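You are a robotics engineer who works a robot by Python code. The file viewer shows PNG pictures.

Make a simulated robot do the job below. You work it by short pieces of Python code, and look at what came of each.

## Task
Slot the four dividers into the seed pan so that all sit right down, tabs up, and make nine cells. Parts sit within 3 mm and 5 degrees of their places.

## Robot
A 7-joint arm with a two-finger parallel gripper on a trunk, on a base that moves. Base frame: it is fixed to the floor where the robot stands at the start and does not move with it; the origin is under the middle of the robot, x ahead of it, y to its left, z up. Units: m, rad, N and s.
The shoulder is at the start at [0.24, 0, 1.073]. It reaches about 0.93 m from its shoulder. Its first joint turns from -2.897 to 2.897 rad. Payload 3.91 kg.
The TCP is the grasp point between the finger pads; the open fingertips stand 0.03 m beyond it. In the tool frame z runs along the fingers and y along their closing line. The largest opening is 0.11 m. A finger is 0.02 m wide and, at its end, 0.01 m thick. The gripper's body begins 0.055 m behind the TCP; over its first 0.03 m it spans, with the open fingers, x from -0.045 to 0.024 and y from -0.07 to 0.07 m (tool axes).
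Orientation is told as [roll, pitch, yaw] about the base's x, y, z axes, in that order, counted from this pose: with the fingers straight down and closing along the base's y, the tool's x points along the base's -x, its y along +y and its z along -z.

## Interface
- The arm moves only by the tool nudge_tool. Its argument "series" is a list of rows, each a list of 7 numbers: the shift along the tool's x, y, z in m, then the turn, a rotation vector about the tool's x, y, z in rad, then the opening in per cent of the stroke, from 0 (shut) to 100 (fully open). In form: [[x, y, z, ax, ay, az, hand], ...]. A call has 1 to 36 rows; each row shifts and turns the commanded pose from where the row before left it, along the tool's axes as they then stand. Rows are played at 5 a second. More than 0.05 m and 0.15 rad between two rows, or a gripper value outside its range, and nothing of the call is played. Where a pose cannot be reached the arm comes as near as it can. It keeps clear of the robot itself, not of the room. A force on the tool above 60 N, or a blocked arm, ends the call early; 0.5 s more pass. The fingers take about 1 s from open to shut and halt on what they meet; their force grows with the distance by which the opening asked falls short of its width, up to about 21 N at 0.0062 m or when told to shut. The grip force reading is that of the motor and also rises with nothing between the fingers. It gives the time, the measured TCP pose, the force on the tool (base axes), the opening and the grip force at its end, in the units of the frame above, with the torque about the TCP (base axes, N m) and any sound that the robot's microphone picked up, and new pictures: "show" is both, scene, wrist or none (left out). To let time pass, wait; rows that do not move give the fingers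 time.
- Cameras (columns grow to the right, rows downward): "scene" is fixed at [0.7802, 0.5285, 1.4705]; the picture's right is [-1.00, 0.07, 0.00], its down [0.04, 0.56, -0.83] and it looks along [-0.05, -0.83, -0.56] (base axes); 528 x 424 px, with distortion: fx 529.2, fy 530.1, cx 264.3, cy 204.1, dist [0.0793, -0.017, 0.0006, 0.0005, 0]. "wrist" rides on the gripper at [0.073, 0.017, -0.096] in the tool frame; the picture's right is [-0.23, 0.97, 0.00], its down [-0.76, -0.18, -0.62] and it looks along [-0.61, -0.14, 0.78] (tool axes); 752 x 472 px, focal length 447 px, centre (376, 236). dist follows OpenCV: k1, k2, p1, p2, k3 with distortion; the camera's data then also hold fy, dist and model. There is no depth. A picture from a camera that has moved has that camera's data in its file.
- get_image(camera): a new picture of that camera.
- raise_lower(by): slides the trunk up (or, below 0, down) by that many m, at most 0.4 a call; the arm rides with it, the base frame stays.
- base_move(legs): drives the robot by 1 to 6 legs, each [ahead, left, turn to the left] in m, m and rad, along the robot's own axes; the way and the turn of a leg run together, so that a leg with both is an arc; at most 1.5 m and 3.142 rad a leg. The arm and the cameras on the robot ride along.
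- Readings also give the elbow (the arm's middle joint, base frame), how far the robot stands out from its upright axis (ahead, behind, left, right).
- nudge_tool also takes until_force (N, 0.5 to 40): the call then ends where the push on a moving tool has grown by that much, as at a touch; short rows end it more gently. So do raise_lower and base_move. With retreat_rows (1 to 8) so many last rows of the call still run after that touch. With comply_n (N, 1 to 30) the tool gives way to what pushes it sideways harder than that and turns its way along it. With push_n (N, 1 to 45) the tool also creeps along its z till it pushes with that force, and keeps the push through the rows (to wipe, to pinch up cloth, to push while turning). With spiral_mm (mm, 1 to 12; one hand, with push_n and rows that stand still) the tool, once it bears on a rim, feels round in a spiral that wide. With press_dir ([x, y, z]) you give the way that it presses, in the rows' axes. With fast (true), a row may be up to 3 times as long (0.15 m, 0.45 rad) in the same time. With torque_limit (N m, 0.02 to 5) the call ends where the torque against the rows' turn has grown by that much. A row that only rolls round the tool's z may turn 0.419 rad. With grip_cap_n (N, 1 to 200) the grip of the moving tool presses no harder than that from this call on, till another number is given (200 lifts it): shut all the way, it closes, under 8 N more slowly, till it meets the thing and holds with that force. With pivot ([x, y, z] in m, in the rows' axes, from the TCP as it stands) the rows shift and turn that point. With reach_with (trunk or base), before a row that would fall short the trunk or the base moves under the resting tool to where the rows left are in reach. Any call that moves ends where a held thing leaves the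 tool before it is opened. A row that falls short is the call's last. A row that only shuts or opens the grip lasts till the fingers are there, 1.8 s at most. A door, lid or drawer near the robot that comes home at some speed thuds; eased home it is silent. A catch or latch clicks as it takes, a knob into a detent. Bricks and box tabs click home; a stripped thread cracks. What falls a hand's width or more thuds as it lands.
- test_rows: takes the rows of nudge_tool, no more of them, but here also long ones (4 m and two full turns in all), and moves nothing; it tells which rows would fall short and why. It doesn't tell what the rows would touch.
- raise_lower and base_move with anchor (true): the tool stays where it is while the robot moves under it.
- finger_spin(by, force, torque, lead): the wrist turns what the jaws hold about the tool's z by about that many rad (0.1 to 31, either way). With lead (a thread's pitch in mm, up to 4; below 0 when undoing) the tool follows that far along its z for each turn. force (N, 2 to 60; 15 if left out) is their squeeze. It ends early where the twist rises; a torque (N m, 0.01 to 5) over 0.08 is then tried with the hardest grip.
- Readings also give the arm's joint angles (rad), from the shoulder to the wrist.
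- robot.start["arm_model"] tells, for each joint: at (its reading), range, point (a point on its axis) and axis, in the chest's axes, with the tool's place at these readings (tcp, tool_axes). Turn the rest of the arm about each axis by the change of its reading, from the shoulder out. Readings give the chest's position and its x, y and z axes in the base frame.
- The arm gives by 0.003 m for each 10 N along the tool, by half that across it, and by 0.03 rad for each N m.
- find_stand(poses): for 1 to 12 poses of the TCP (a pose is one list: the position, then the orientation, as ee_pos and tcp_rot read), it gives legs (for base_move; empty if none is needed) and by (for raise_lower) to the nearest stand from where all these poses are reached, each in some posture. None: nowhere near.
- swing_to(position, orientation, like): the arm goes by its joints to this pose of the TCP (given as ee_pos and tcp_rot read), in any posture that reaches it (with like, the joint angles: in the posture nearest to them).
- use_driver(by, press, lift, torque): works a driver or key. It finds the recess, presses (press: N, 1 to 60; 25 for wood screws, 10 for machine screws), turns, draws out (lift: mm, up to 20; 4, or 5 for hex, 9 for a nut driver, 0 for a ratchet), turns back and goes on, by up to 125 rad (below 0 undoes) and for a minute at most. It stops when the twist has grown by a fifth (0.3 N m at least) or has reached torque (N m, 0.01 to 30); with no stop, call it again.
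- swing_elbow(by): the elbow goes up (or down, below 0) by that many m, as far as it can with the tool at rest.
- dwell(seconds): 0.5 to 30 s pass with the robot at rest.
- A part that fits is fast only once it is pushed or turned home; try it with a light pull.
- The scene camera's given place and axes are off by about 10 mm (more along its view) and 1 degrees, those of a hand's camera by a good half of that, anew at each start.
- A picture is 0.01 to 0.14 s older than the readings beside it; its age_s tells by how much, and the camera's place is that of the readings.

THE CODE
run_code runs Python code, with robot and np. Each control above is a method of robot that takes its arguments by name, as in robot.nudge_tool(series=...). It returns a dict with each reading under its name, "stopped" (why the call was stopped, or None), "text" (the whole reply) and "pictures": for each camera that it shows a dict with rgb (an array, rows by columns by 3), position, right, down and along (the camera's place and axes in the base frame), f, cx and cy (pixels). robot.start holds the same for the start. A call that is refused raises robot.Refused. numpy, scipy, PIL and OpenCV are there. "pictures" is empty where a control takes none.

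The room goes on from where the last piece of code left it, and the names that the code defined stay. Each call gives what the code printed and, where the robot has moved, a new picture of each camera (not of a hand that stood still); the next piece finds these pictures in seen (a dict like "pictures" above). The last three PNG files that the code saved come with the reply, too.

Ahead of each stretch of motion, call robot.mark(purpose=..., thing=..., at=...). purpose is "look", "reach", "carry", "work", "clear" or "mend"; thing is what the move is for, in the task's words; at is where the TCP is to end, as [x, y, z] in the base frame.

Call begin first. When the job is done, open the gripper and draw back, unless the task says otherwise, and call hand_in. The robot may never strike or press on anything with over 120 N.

Request:
begin()

```text
The code runs in /workdir/runs/start0.
clock: 0.0
ee_pos: [0.5418, 0.1147, 1.1113]
tcp_rot: [0.0, 0.001, 0.0]
wrist_force: [0.7, -0.2, -0.7]
moment: [-0.01, 0.02, -0.02]
opening: 0.1098
gripper_force: 0.1
joint angles: [0.756, 1.799, -0.956, 2.149, -1.012, 1.925, -1.573]
elbow: [0.5119, -0.2155, 1.1747]
trunk travel left (down, up): [-0.588, 0.095]
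robot x, y, heading: [-0.0009, 0.0014, 0.002]
stands out: [0.604, 0.34, 0.34, 0.34]
chest position: [0.1392, 0.0001, 1.0733]
chest axes: [[1.0, 0.0, 0.0], [0.0, 1.0, 0.0], [0.0, 0.0, 1.0]]
at 0 s; pictures: scene, wrist
```

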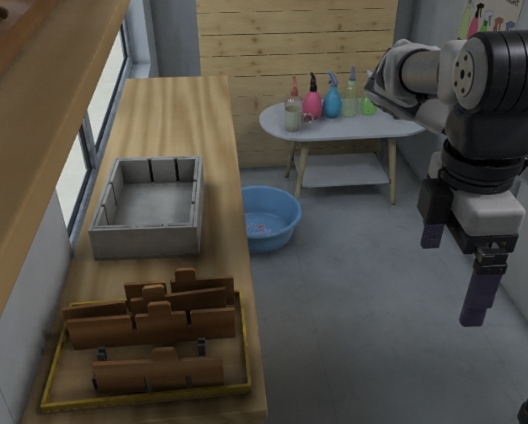

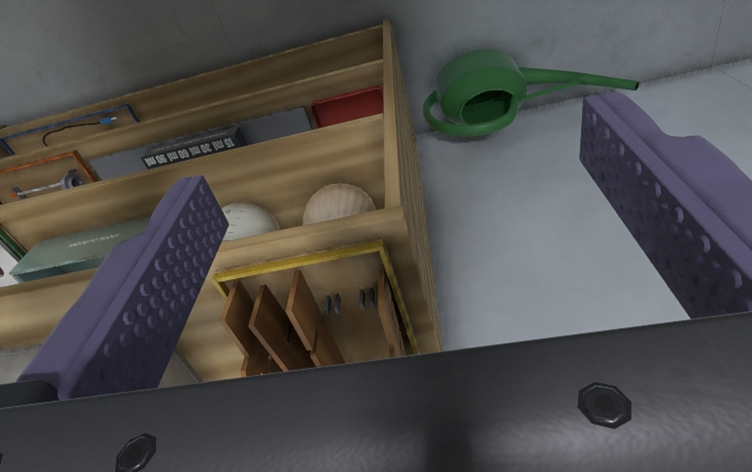

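```python
import numpy as np, cv2
from PIL import Image
s=robot.start
print({k:v for k,v in s.items() if k not in('pictures','text')})
for c,p in s['pictures'].items():
    print(c,{k:v for k,v in p.items() if k!='rgb'})
im=s['pictures']['scene']['rgb']
Image.fromarray(im[250:424,20:280]).resize((1300,870),Image.BICUBIC).save('a.png')
Image.fromarray(im[140:280,70:230]).resize((1120,980),Image.BICUBIC).save('b.png')
im=s['pictures']['wrist']['rgb']
Image.fromarray(im[220:400,150:450]).resize((1500,900),Image.BICUBIC).save('c.png')
```

```text
{'stopped': None, 'clock': 0.0, 'ee_pos': [0.5418, 0.1147, 1.1113], 'tcp_rot': [0.0, 0.001, 0.0], 'wrist_force': [0.7, -0.2, -0.7], 'moment': [-0.01, 0.02, -0.02], 'opening': 0.1098, 'gripper_force': 0.1, 'joint angles': [0.756, 1.799, -0.956, 2.149, -1.012, 1.925, -1.573], 'elbow': [0.5119, -0.2155, 1.1747], 'trunk travel left (down, up)': [-0.588, 0.095], 'robot x, y, heading': [-0.0009, 0.0014, 0.002], 'stands out': [0.604, 0.34, 0.34, 0.34], 'chest position': [0.1392, 0.0001, 1.0733], 'chest axes': [[1.0, 0.0, 0.0], [0.0, 1.0, 0.0], [0.0, 0.0, 1.0]], 'arm_model': {'at': [0.75503, 1.79874, -0.95574, 2.1485, -1.01316, 1.92562, -1.57254], 'range': [[-2.86234, 2.86234], [-1.15192, 2.16421], [-2.56563, 2.56563], [0.03491, 2.56563], [-2.86234, 2.86234], [-2.00713, 2.00713], [-3.00197, 3.00197]], 'point': [[0.1, 0.0, 0.1], [0.1, 0.0, 0.0], [0.1766, -0.0721, 0.0244], [0.3718, -0.2162, 0.1012], [0.4019, -0.1147, 0.1587], [0.4024, 0.1148, 0.2438], [0.4024, 0.1149, 0.1738]], 'axis': [[0.0, 0.0, -1.0], [-0.6853, -0.7283, 0.0], [0.7095, -0.6675, 0.226], [-0.5298, -0.2938, 0.7956], [0.0018, 0.9377, 0.3475], [-1.0, 0.002, 0.0], [0.0, 0.0001, -1.0]], 'slides': [False, False, False, False, False, False, False], 'tcp': [0.4024, 0.1149, 0.0388],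 'tool_axes': [[-1.0, 0.0002, 0.0], [0.0002, 1.0, 0.0001], [0.0, 0.0001, -1.0]]}}
scene {'position': array([0.7802, 0.5285, 1.4705]), 'right': array([-0.9978,  0.0662,  0.    ]), 'down': array([ 0.0369,  0.5567, -0.8299]), 'along': array([-0.0549, -0.8281, -0.5579]), 'f': 529.2, 'cx': 264.3, 'cy': 204.1, 'fy': 530.1, 'dist': array([ 0.0793, -0.017 ,  0.0006,  0.0005,  0.    ]), 'model': 'radial', 'age_s': 0.1}
wrist {'position': array([0.469 , 0.1313, 1.2075]), 'right': array([2.282e-01, 9.736e-01, 3.000e-04]), 'down': array([ 0.7605, -0.1784,  0.6244]), 'along': array([ 0.608 , -0.1422, -0.7812]), 'f': 446.8, 'cx': 376.0, 'cy': 236.0, 'age_s': 0.092}
at 0 s; pictures: a.png, b.png, c.png
```

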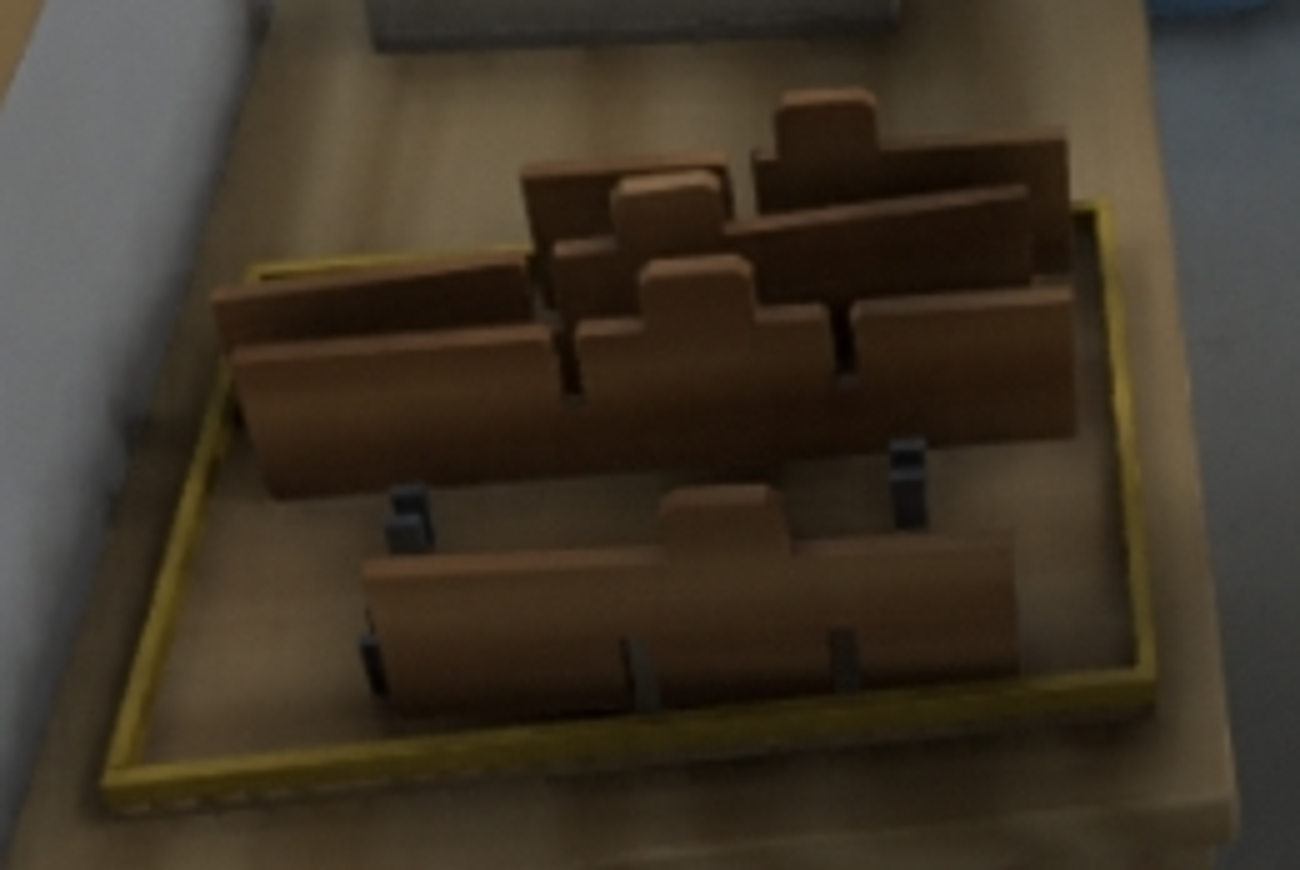

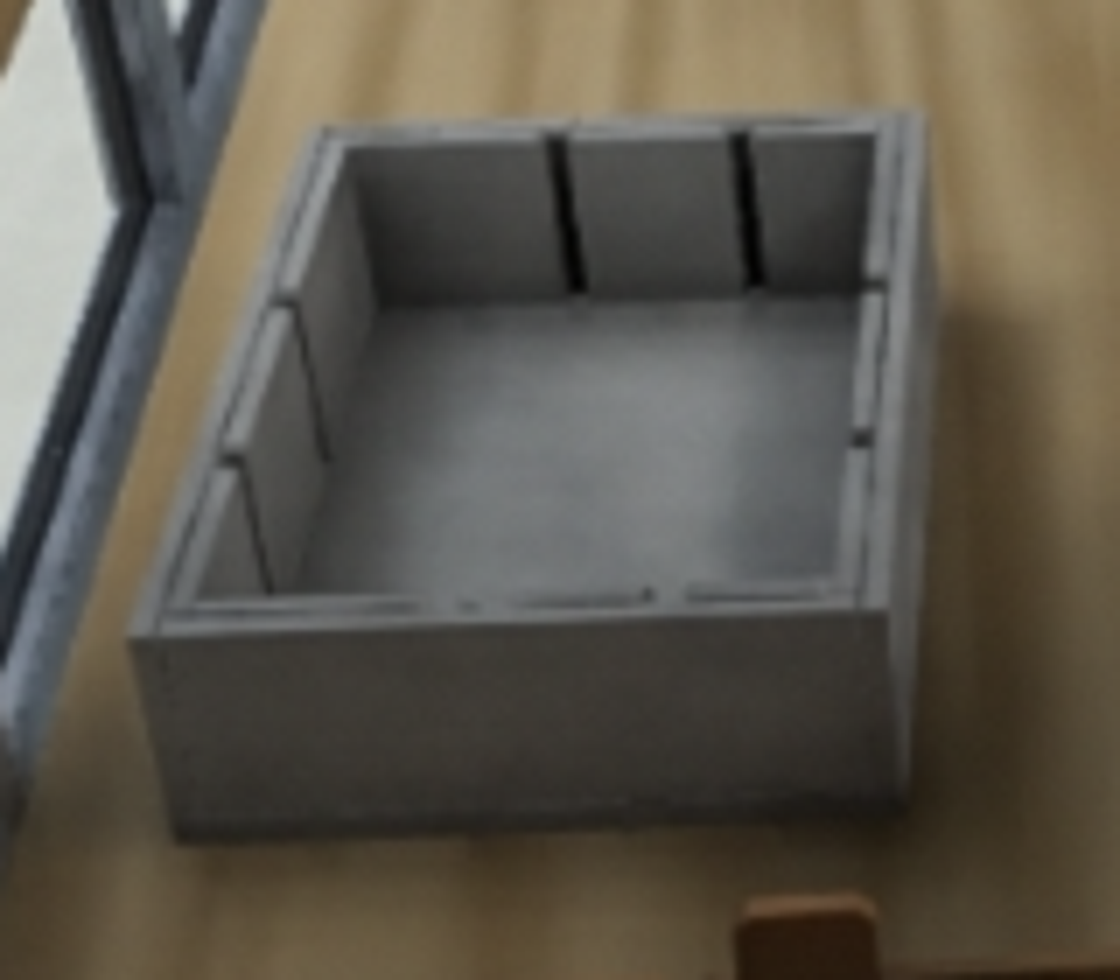

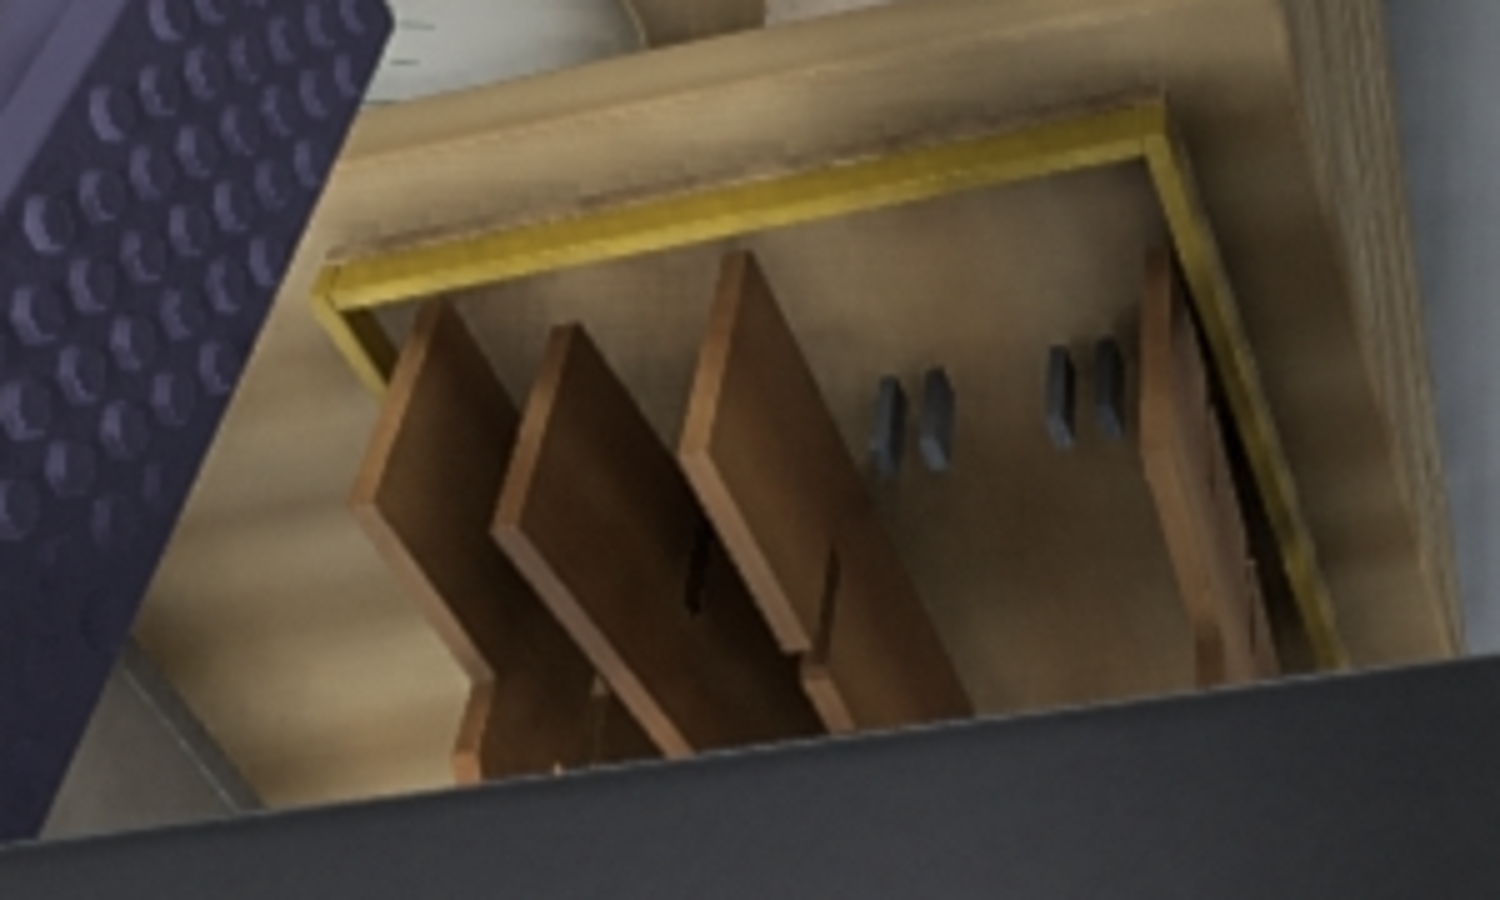

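```python
from scipy.spatial.transform import Rotation as Rot
from scipy.optimize import least_squares
def ray(p,u,v):
    f=p['f'];fy=p.get('fy',f)
    if 'dist' in p:
        K=np.array([[f,0,p['cx']],[0,fy,p['cy']],[0,0,1]])
        x,y=cv2.undistortPoints(np.array([[[u,v]]],float),K,np.array(p['dist'],float))[0,0]
    else: x,y=(u-p['cx'])/f,(v-p['cy'])/fy
    d=x*np.array(p['right'])+y*np.array(p['down'])+np.array(p['along'])
    return np.array(p['position']),d/np.linalg.norm(d)
def proj(p,X):
    X=np.atleast_2d(X)-p['position']
    c=np.stack([X@p['right'],X@p['down'],X@p['along']],1)
    x,y=c[:,0]/c[:,2],c[:,1]/c[:,2]
    if 'dist' in p:
        k1,k2,p1,p2,k3=p['dist'];r2=x*x+y*y;k=1+k1*r2+k2*r2**2+k3*r2**3
        x,y=x*k+2*p1*x*y+p2*(r2+2*x*x),y*k+p1*(r2+2*y*y)+2*p2*x*y
    return np.stack([p['f']*x+p['cx'],p.get('fy',p['f'])*y+p['cy']],1)
def atz(p,u,v,z):
    o,d=ray(p,u,v);return o+d*(z-o[2])/d[2]
def tri(obs):
    A=np.zeros((3,3));b=np.zeros(3);rs=[]
    for p,u,v in obs:
        o,d=ray(p,u,v);M=np.eye(3)-np.outer(d,d);A+=M;b+=M@o;rs.append((o,M))
    X=np.linalg.solve(A,b)
    return X,[round(float(np.linalg.norm(M@(X-o))),4) for o,M in rs]
np.set_printoptions(precision=4,suppress=True)
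S0=s['pictures']['scene'];W0=s['pictures']['wrist']
A=lambda x,y:(20+(x+.5)/5-.5,250+(y+.5)/5-.5)
B=lambda x,y:(70+(x+.5)/7-.5,140+(y+.5)/7-.5)
C=lambda x,y:(150+(x+.5)/5-.5,220+(y+.5)/5-.5)
for n,a,c in [('rack near +y top',(1148,672),(1155,142)),('rack near -y top',(1103,205),(320,298)),
 ('d1 top',(1065,132),(362,505)),('d2 top',(1027,188),(503,530)),('d3 top',(1072,292),(692,455)),('d4 top',(1012,538),(1157,450)),('bench corner',(1232,795),(1272,-65))]:
    print(n,tri([(S0,*A(*a)),(W0,*C(*c))]))
Image.fromarray(S0['rgb']).resize((1584,1272),Image.BICUBIC).save('a.png')
Image.fromarray(W0['rgb']).resize((1504,944),Image.BICUBIC).save('b.png')
```

```text
rack near +y top (array([0.7665, 0.0627, 0.8544]), [0.0067, 0.0067])
rack near -y top (array([ 0.7755, -0.1338,  0.8438]), [0.0053, 0.0053])
d1 top (array([ 0.7876, -0.1126,  0.8975]), [0.0039, 0.0039])
d2 top (array([ 0.7997, -0.0853,  0.8996]), [0.0039, 0.0039])
d3 top (array([ 0.7861, -0.0381,  0.9006]), [0.0043, 0.0043])
d4 top (array([0.8029, 0.0554, 0.9046]), [0.005, 0.005])
bench corner (array([0.7415, 0.0907, 0.8315]), [0.0122, 0.0122])
at 0 s; pictures: a.png, b.png
```

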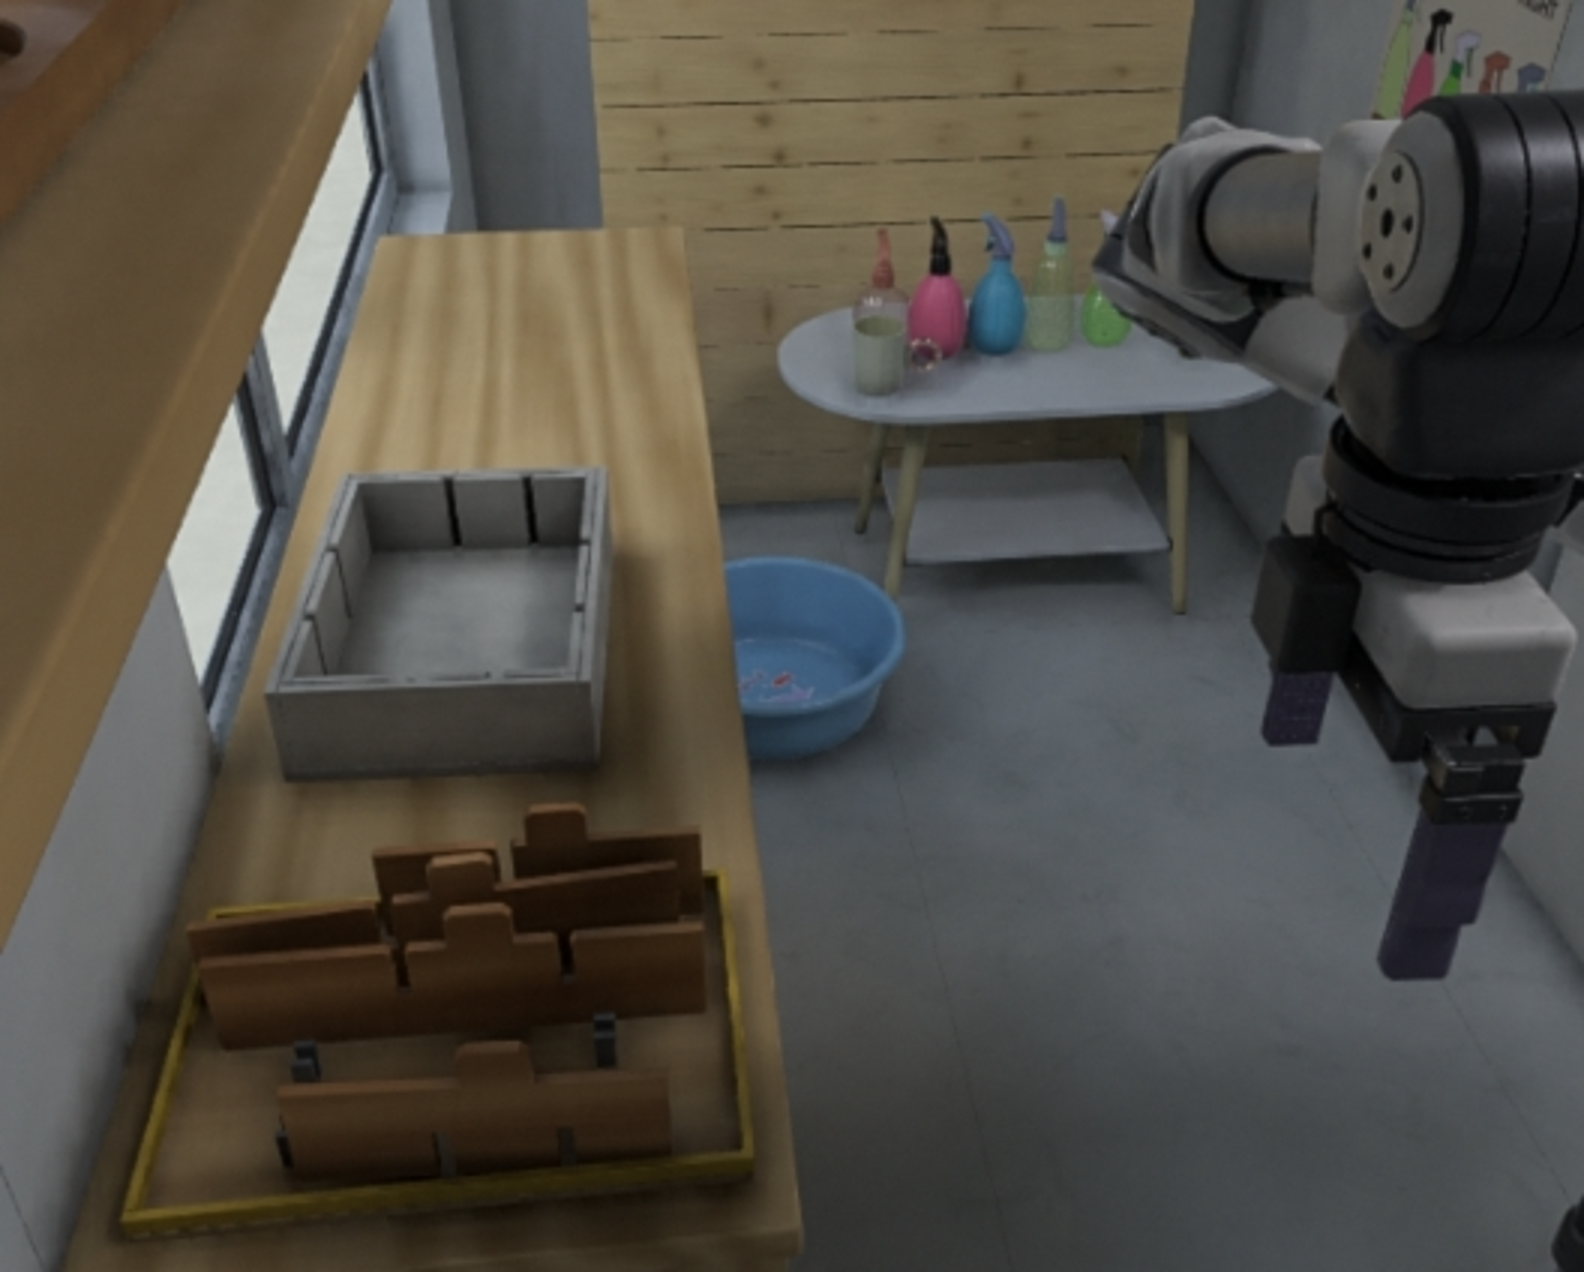

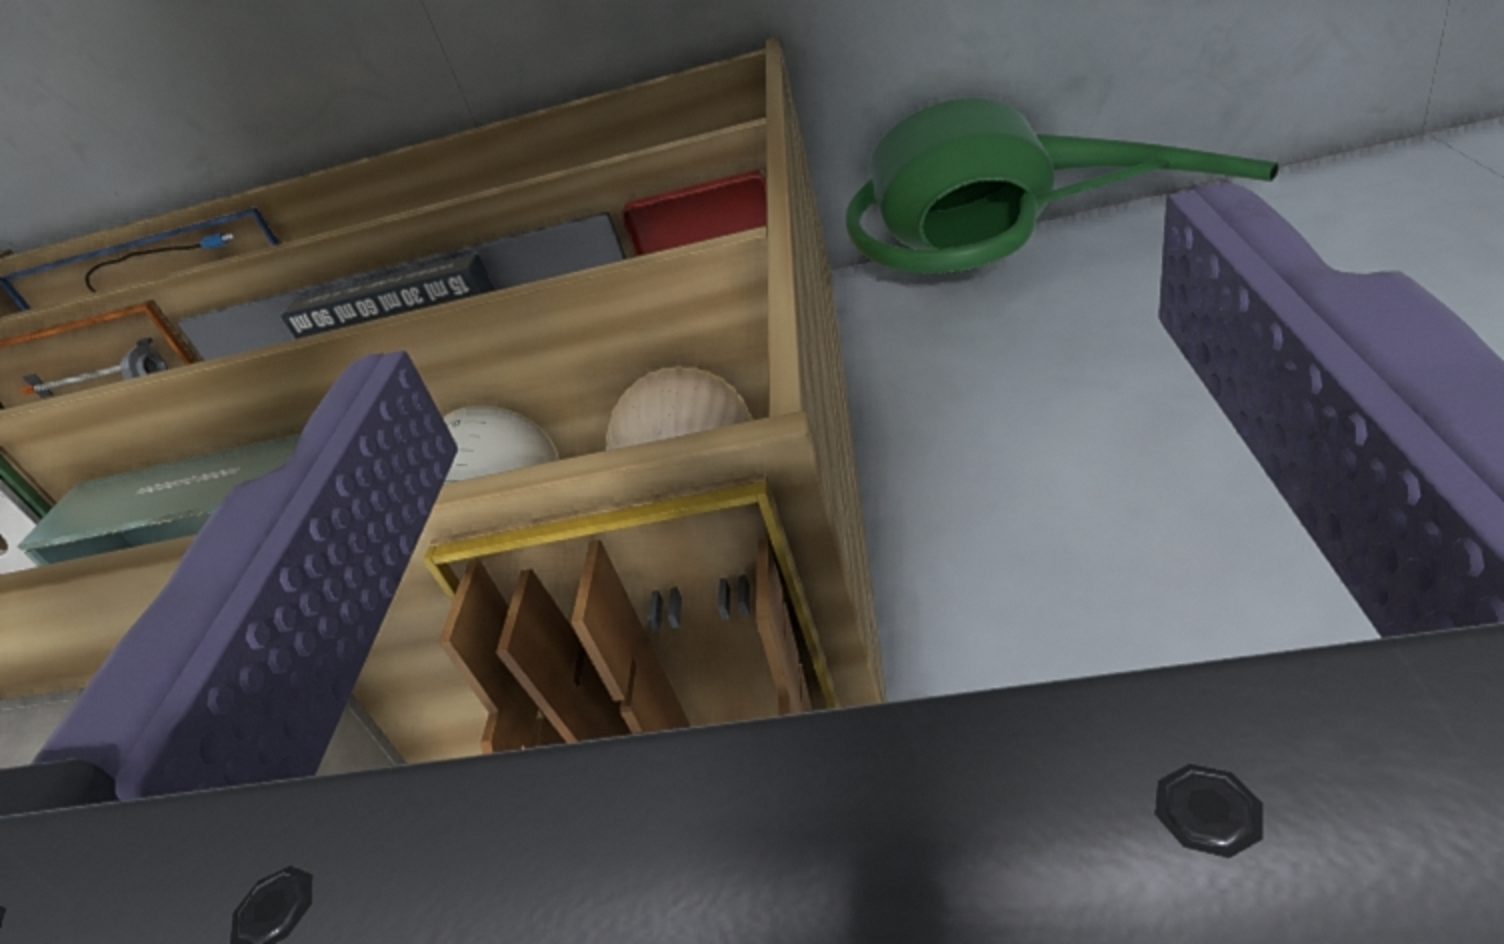

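```python
D=lambda x,y:((x+.5)/3-.5,(y+.5)/3-.5)
print('shelf')
for z in (1.2,1.25,1.3,1.35,1.4):
    print(z,'low',atz(S0,*D(0,950),z),atz(S0,*D(390,5),z),'top',atz(S0,*D(0,760),z),atz(S0,*D(360,5),z))
print('bench',[atz(S0,*D(*q),0.835) for q in [(800,1228),(682,228),(380,237),(70,1265)]])
print('pan bottom',[atz(S0,*B(*q),0.835) for q in [(178,840),(905,815)]])
for z in (0.895,0.90,0.91): print('pan top',z,[atz(S0,*B(*q),z) for q in [(130,635),(888,607),(922,115),(320,125)]])
z=0.9
print('slots',[atz(S0,*B(*q),z) for q in [(555,135),(738,130),(282,302),(232,460),(875,283),(862,440)]])
for n,qs in dict(d1=[(1065,132),(878,143),(780,150),(752,152),(725,155),(523,168)],d2=[(1027,188),(722,228),(615,240),(555,245),(527,255),(213,293)],d3=[(1072,292),(855,305),(825,307),(755,312),(642,320),(580,325),(550,330),(235,352)],d4=[(1012,538),(790,547),(660,552),(365,570)]).items():
    print(n);print(np.array([atz(S0,*A(*q),z) for q in qs]))
```

```text
shelf
1.2 low [0.9439 0.2523 1.2   ] [ 0.9805 -0.6359  1.2   ] top [0.9676 0.1822 1.2   ] [ 1.0007 -0.6361  1.2   ]
1.25 low [0.9136 0.3034 1.25  ] [ 0.9435 -0.4206  1.25  ] top [0.933  0.2462 1.25  ] [ 0.9599 -0.4208  1.25  ]
1.3 low [0.8834 0.3544 1.3   ] [ 0.9065 -0.2054  1.3   ] top [0.8983 0.3102 1.3   ] [ 0.9192 -0.2056  1.3   ]
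1.35 low [0.8531 0.4055 1.35  ] [0.8694 0.0098 1.35  ] top [0.8637 0.3742 1.35  ] [0.8784 0.0097 1.35  ]
1.4 low [0.8229 0.4565 1.4   ] [0.8324 0.225  1.4   ] top [0.829  0.4383 1.4   ] [0.8377 0.225  1.4   ]
bench [array([0.7479, 0.0816, 0.835 ]), array([ 0.7913, -1.1895,  0.835 ]), array([ 1.1203, -1.1789,  0.835 ]), array([1.0685, 0.0744, 0.835 ])]
pan bottom [array([ 1.0422, -0.2525,  0.835 ]), array([ 0.8517, -0.2491,  0.835 ])]
pan top 0.895 [array([ 1.0459, -0.2626,  0.895 ]), array([ 0.8525, -0.2614,  0.895 ]), array([ 0.8522, -0.5283,  0.895 ]), array([ 1.0424, -0.5334,  0.895 ])]
pan top 0.9 [array([ 1.0436, -0.2557,  0.9   ]), array([ 0.8519, -0.2545,  0.9   ]), array([ 0.8516, -0.5191,  0.9   ]), array([ 1.0402, -0.5242,  0.9   ])]
pan top 0.91 [array([ 1.039, -0.242,  0.91 ]), array([ 0.8506, -0.2408,  0.91  ]), array([ 0.8503, -0.5008,  0.91  ]), array([ 1.0356, -0.5057,  0.91  ])]
slots [array([ 0.9661, -0.5132,  0.9   ]), array([ 0.9091, -0.5129,  0.9   ]), array([ 1.0336, -0.4173,  0.9   ]), array([ 1.0328, -0.3348,  0.9   ]), array([ 0.8622, -0.4169,  0.9   ]), array([ 0.8622, -0.3333,  0.9   ])]
d1
[[ 0.7885 -0.1156  0.9   ]
 [ 0.8481 -0.1145  0.9   ]
 [ 0.879  -0.1134  0.9   ]
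 [ 0.8877 -0.1131  0.9   ]
 [ 0.8961 -0.1123  0.9   ]
 [ 0.9586 -0.1109  0.9   ]]
d2
[[ 0.8008 -0.0904  0.9   ]
 [ 0.894  -0.0792  0.9   ]
 [ 0.9259 -0.0764  0.9   ]
 [ 0.9437 -0.0756  0.9   ]
 [ 0.9514 -0.0719  0.9   ]
 [ 1.0408 -0.0631  0.9   ]]
d3
[[ 0.7875 -0.0445  0.9   ]
 [ 0.8518 -0.0437  0.9   ]
 [ 0.8606 -0.0435  0.9   ]
 [ 0.881  -0.043   0.9   ]
 [ 0.9138 -0.0422  0.9   ]
 [ 0.9316 -0.0416  0.9   ]
 [ 0.94   -0.0402  0.9   ]
 [ 1.0286 -0.0387  0.9   ]]
d4
[[0.8052 0.0455 0.9   ]
 [0.8645 0.0442 0.9   ]
 [0.8989 0.0432 0.9   ]
 [0.9755 0.0429 0.9   ]]
at 0 s; pictures: none, as the robot has not moved
```

```python
def snap(cam,n=6):
    ims=[]
    for i in range(n):
        r=robot.get_image(camera=cam);p=r['pictures'][cam];ims.append(p['rgb'].astype(np.float32))
    p=dict(p);p['avg']=np.mean(ims,0);p['read']={k:v for k,v in r.items() if k not in('pictures',)}
    return p
def crop(p,box,k,name,gamma=0.7,draw=None):
    x0,y0,x1,y1=box
    im=p.get('avg',p['rgb']).astype(np.float32)[y0:y1,x0:x1]
    im=cv2.resize(im,None,fx=k,fy=k,interpolation=cv2.INTER_CUBIC)
    im=np.clip(im,0,255)/255;im=im/max(np.percentile(im,99.7),1e-3)
    im=np.ascontiguousarray((np.clip(im,0,1)**gamma*255).astype(np.uint8))
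    if draw is not None:
        for uv,col in draw:
            q=((np.array(uv)-[x0,y0]+.5)*k-.5)
            if np.abs(q).max()<1e5: cv2.polylines(im,[np.round(q*16).astype(np.int32)],False,col,1,cv2.LINE_AA,4)
    Image.fromarray(im).save(name)
S0=snap('scene',10);W0=snap('wrist',6)
print(W0['read'])
print({k:W0[k] for k in('position','right','down','along')})
crop(S0,(50,255,250,405),7,'a.png',0.6)
crop(W0,(205,235,425,385),6,'b.png',0.6)
o,d=ray(S0,*D(1500,92));print(o+d*(0.115-o[1])/d[1], np.linalg.norm(np.cross(np.array([0.5418,0.115,1.3165])-o,d)))
print(robot.find_stand(poses=[[0.897,-0.04,0.92,0,0,0],[0.88,0.05,0.92,0,0,0],[0.88,0.05,1.01,0,0,0],[0.966,-0.376,0.92,0,0,-1.57],[0.966,-0.376,1.01,0,0,-1.57],[0.94,-0.417,1.01,0,0,0]]))
```

```text
{'stopped': None, 'text': 'taken', 'taken': ''}
{'position': array([0.469 , 0.1313, 1.2075]), 'right': array([0.2282, 0.9736, 0.0003]), 'down': array([ 0.7605, -0.1784,  0.6244]), 'along': array([ 0.608 , -0.1422, -0.7812])}
[0.5684 0.115  1.3472] 0.03561853976626146
{'stopped': None, 'text': 'legs: [[0.225, -0.15, 0.0]]\nby: 0.0', 'legs': [[0.225, -0.15, 0.0]], 'by': 0.0, 'pictures': {}}
at 0 s; pictures: scene, wrist, a.png, b.png
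```

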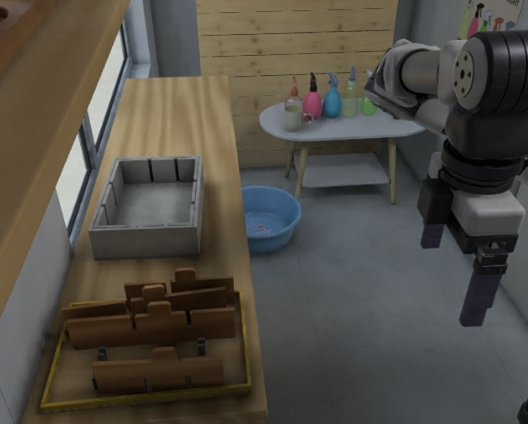

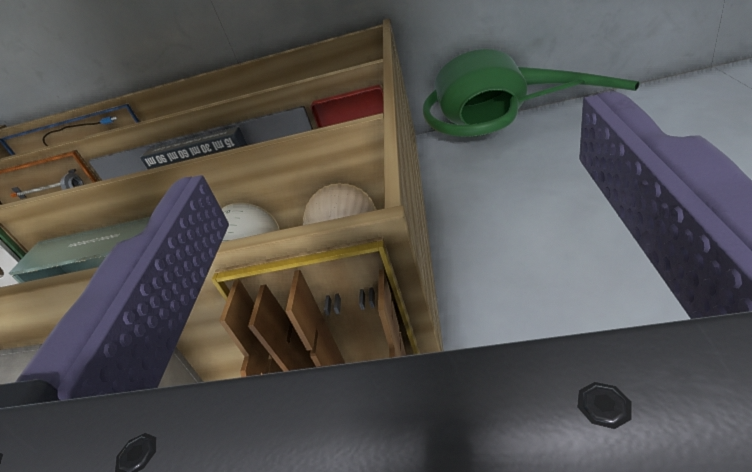

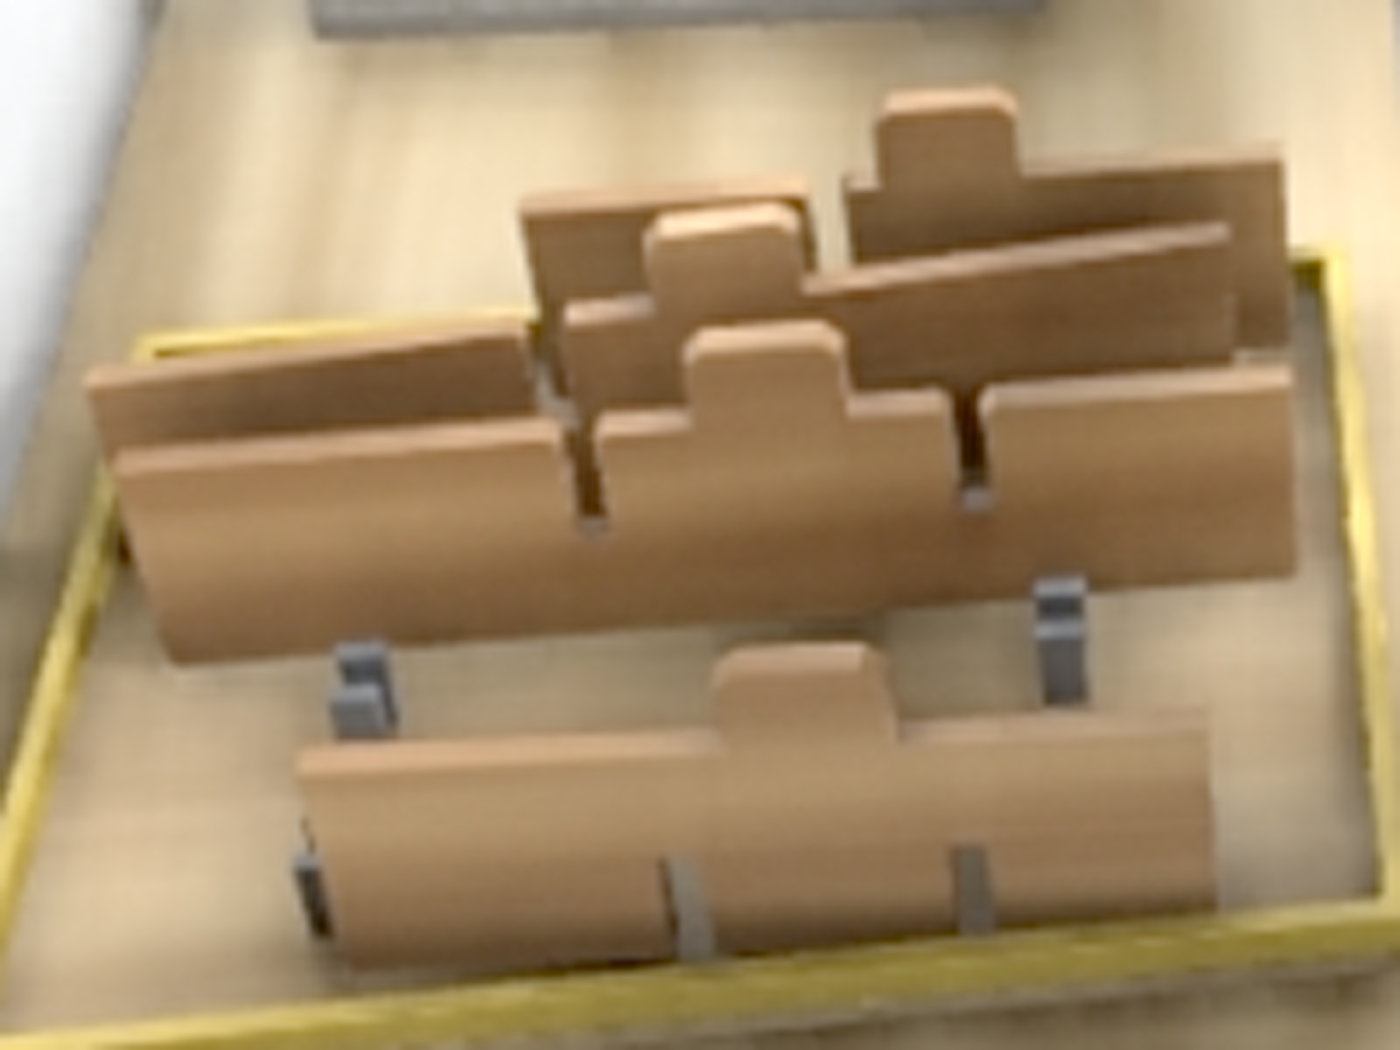

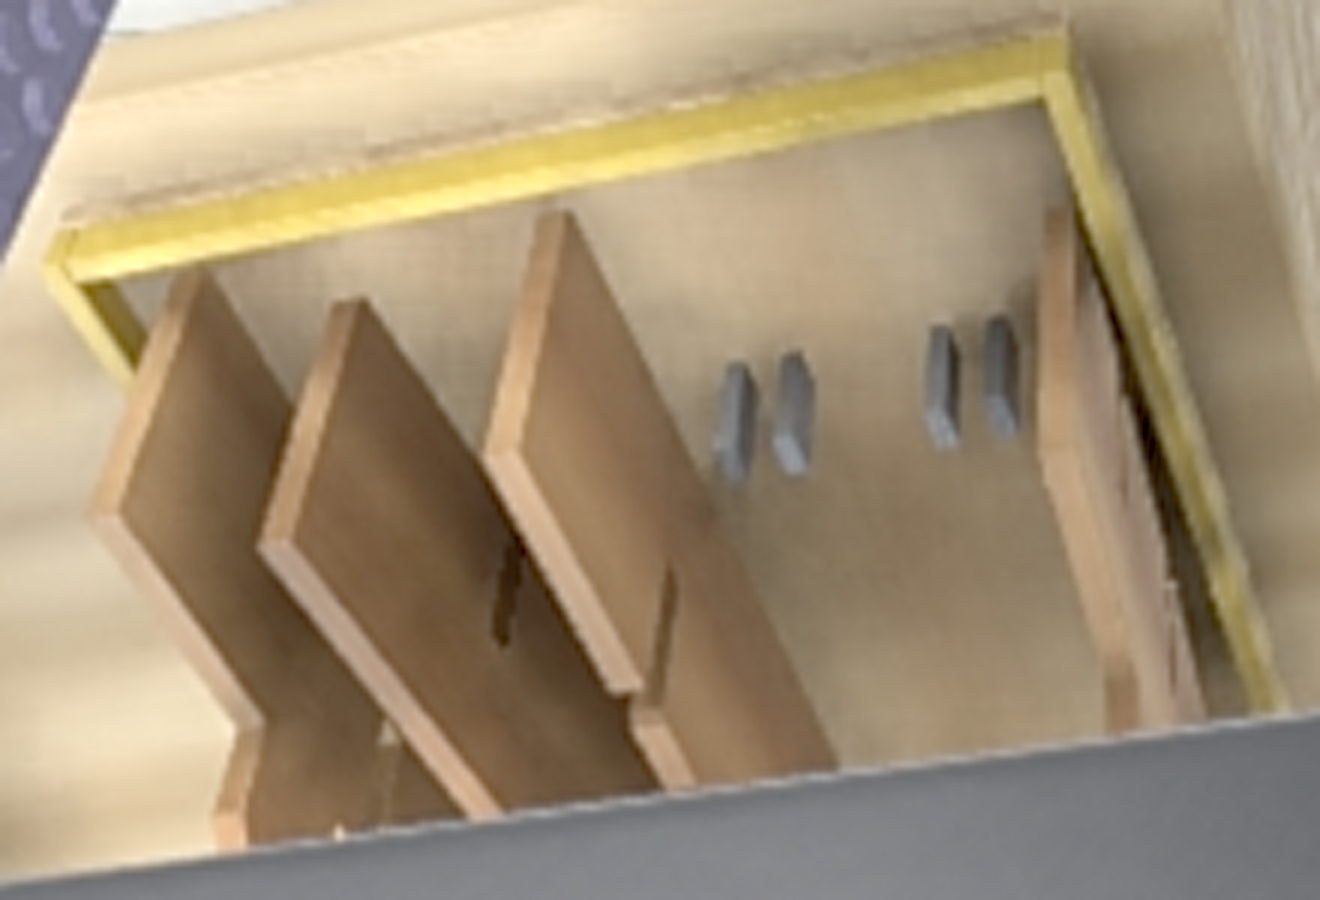

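```python
def brief(r):
    print({k:r.get(k) for k in('stopped','clock','ee_pos','tcp_rot','wrist_force','moment','opening','gripper_force','joint angles','elbow','robot x, y, heading','chest position')})
    ex={k:v for k,v in r.items() if k not in s and k not in('text','pictures')}
    if ex: print(ex)
robot.mark(purpose='reach',thing='long divider with both slots up',at=[0.762,-0.045,1.111])
r=robot.base_move(legs=[[0.22,-0.16,0.0]]);brief(r)
W1=snap('wrist');S1=snap('scene')
print({k:W1[k] for k in('position','right','down','along')})
crop(W1,(0,0,752,472),2,'a.png',0.7)
```

```text
{'stopped': None, 'clock': 2.2, 'ee_pos': [0.7581, -0.0476, 1.1112], 'tcp_rot': [-0.001, 0.0, -0.006], 'wrist_force': [-0.1, -0.1, 0.0], 'moment': [0.02, 0.0, -0.02], 'opening': 0.1098, 'gripper_force': 0.2, 'joint angles': [0.756, 1.799, -0.956, 2.149, -1.012, 1.925, -1.573], 'elbow': [0.7262, -0.381, 1.1736], 'robot x, y, heading': [0.2169, -0.163, -0.011], 'chest position': [0.3564, -0.1614, 1.0714]}
{'position': array([ 0.6864, -0.0314,  1.2064]), 'right': array([ 0.2343,  0.9722, -0.0006]), 'down': array([ 0.7597, -0.1827,  0.6241]), 'along': array([ 0.6066, -0.1467, -0.7813])}
at 2 s; pictures: scene, wrist, a.png
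```

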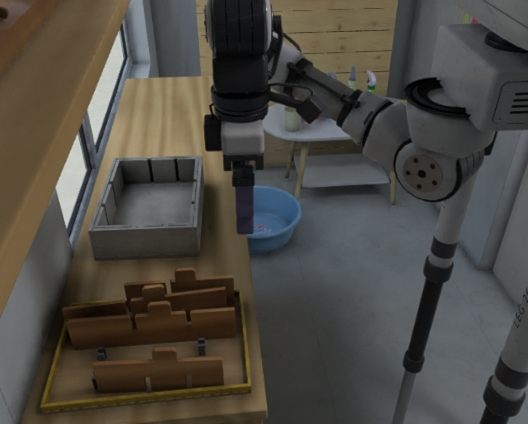

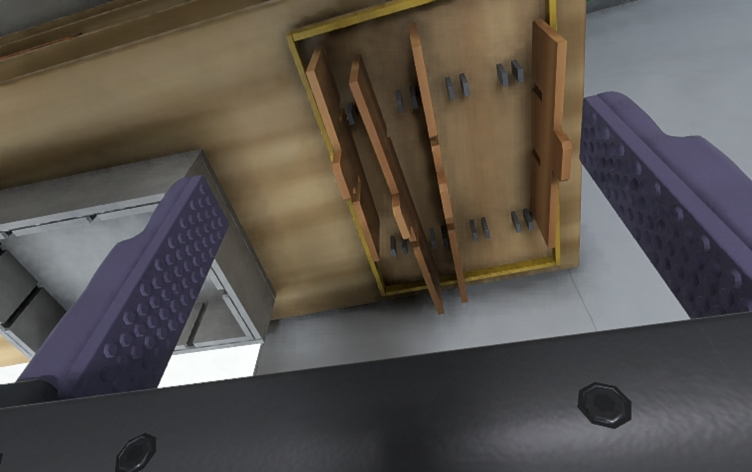

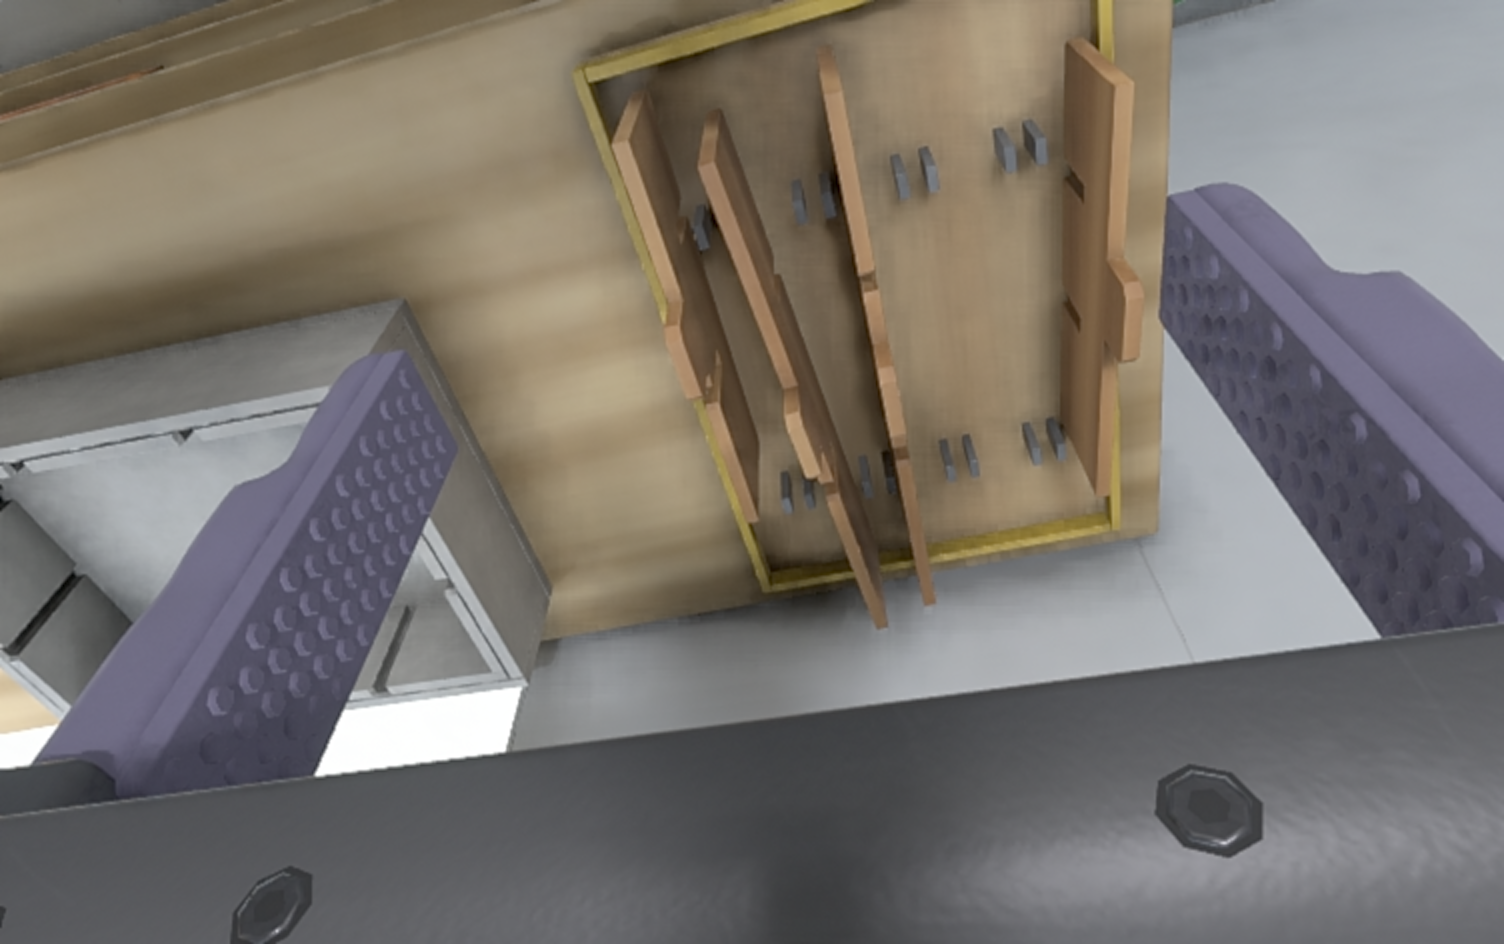

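```python
R0=np.diag([-1.,1,-1])
def Rof(rpy): return Rot.from_euler('xyz',rpy).as_matrix()@R0
def rpyof(R): return Rot.from_matrix(R@R0).as_euler('xyz')
def camR(p):
    M=np.stack([p['right'],p['down'],p['along']],1);U,_,Vt=np.linalg.svd(M);return U@Vt
W0['r']=s;W1['r']=r
for W in(W0,W1):
    R=Rof(W['r']['tcp_rot']);print(R.T@(W['position']-W['r']['ee_pos']));print((R.T@camR(W)).T)
R=Rof(r['tcp_rot'])
print(proj(W1,np.array([[.01,.055,.03],[-.01,.055,.03],[.01,-.055,.03],[-.01,-.055,.03]])@R.T+r['ee_pos']))
crop(W1,(290,10,490,170),7,'a.png',0.7)
crop(W1,(310,160,510,325),7,'b.png',0.7)
crop(W1,(500,10,660,260),5,'c.png',0.7)
```

```text
[ 0.0729  0.0166 -0.0961]
[[-0.2282  0.9736 -0.0005]
 [-0.7599 -0.1784 -0.6251]
 [-0.6087 -0.1422  0.7805]]
[ 0.0718  0.0157 -0.0952]
[[-0.2285  0.9736 -0.0004]
 [-0.7608 -0.1788 -0.6239]
 [-0.6075 -0.1423  0.7815]]
[[556.2386 104.7014]
 [555.1942 163.835 ]
 [207.8505 179.237 ]
 [233.7683 226.7518]]
at 2 s; pictures: a.png, b.png, c.png
```

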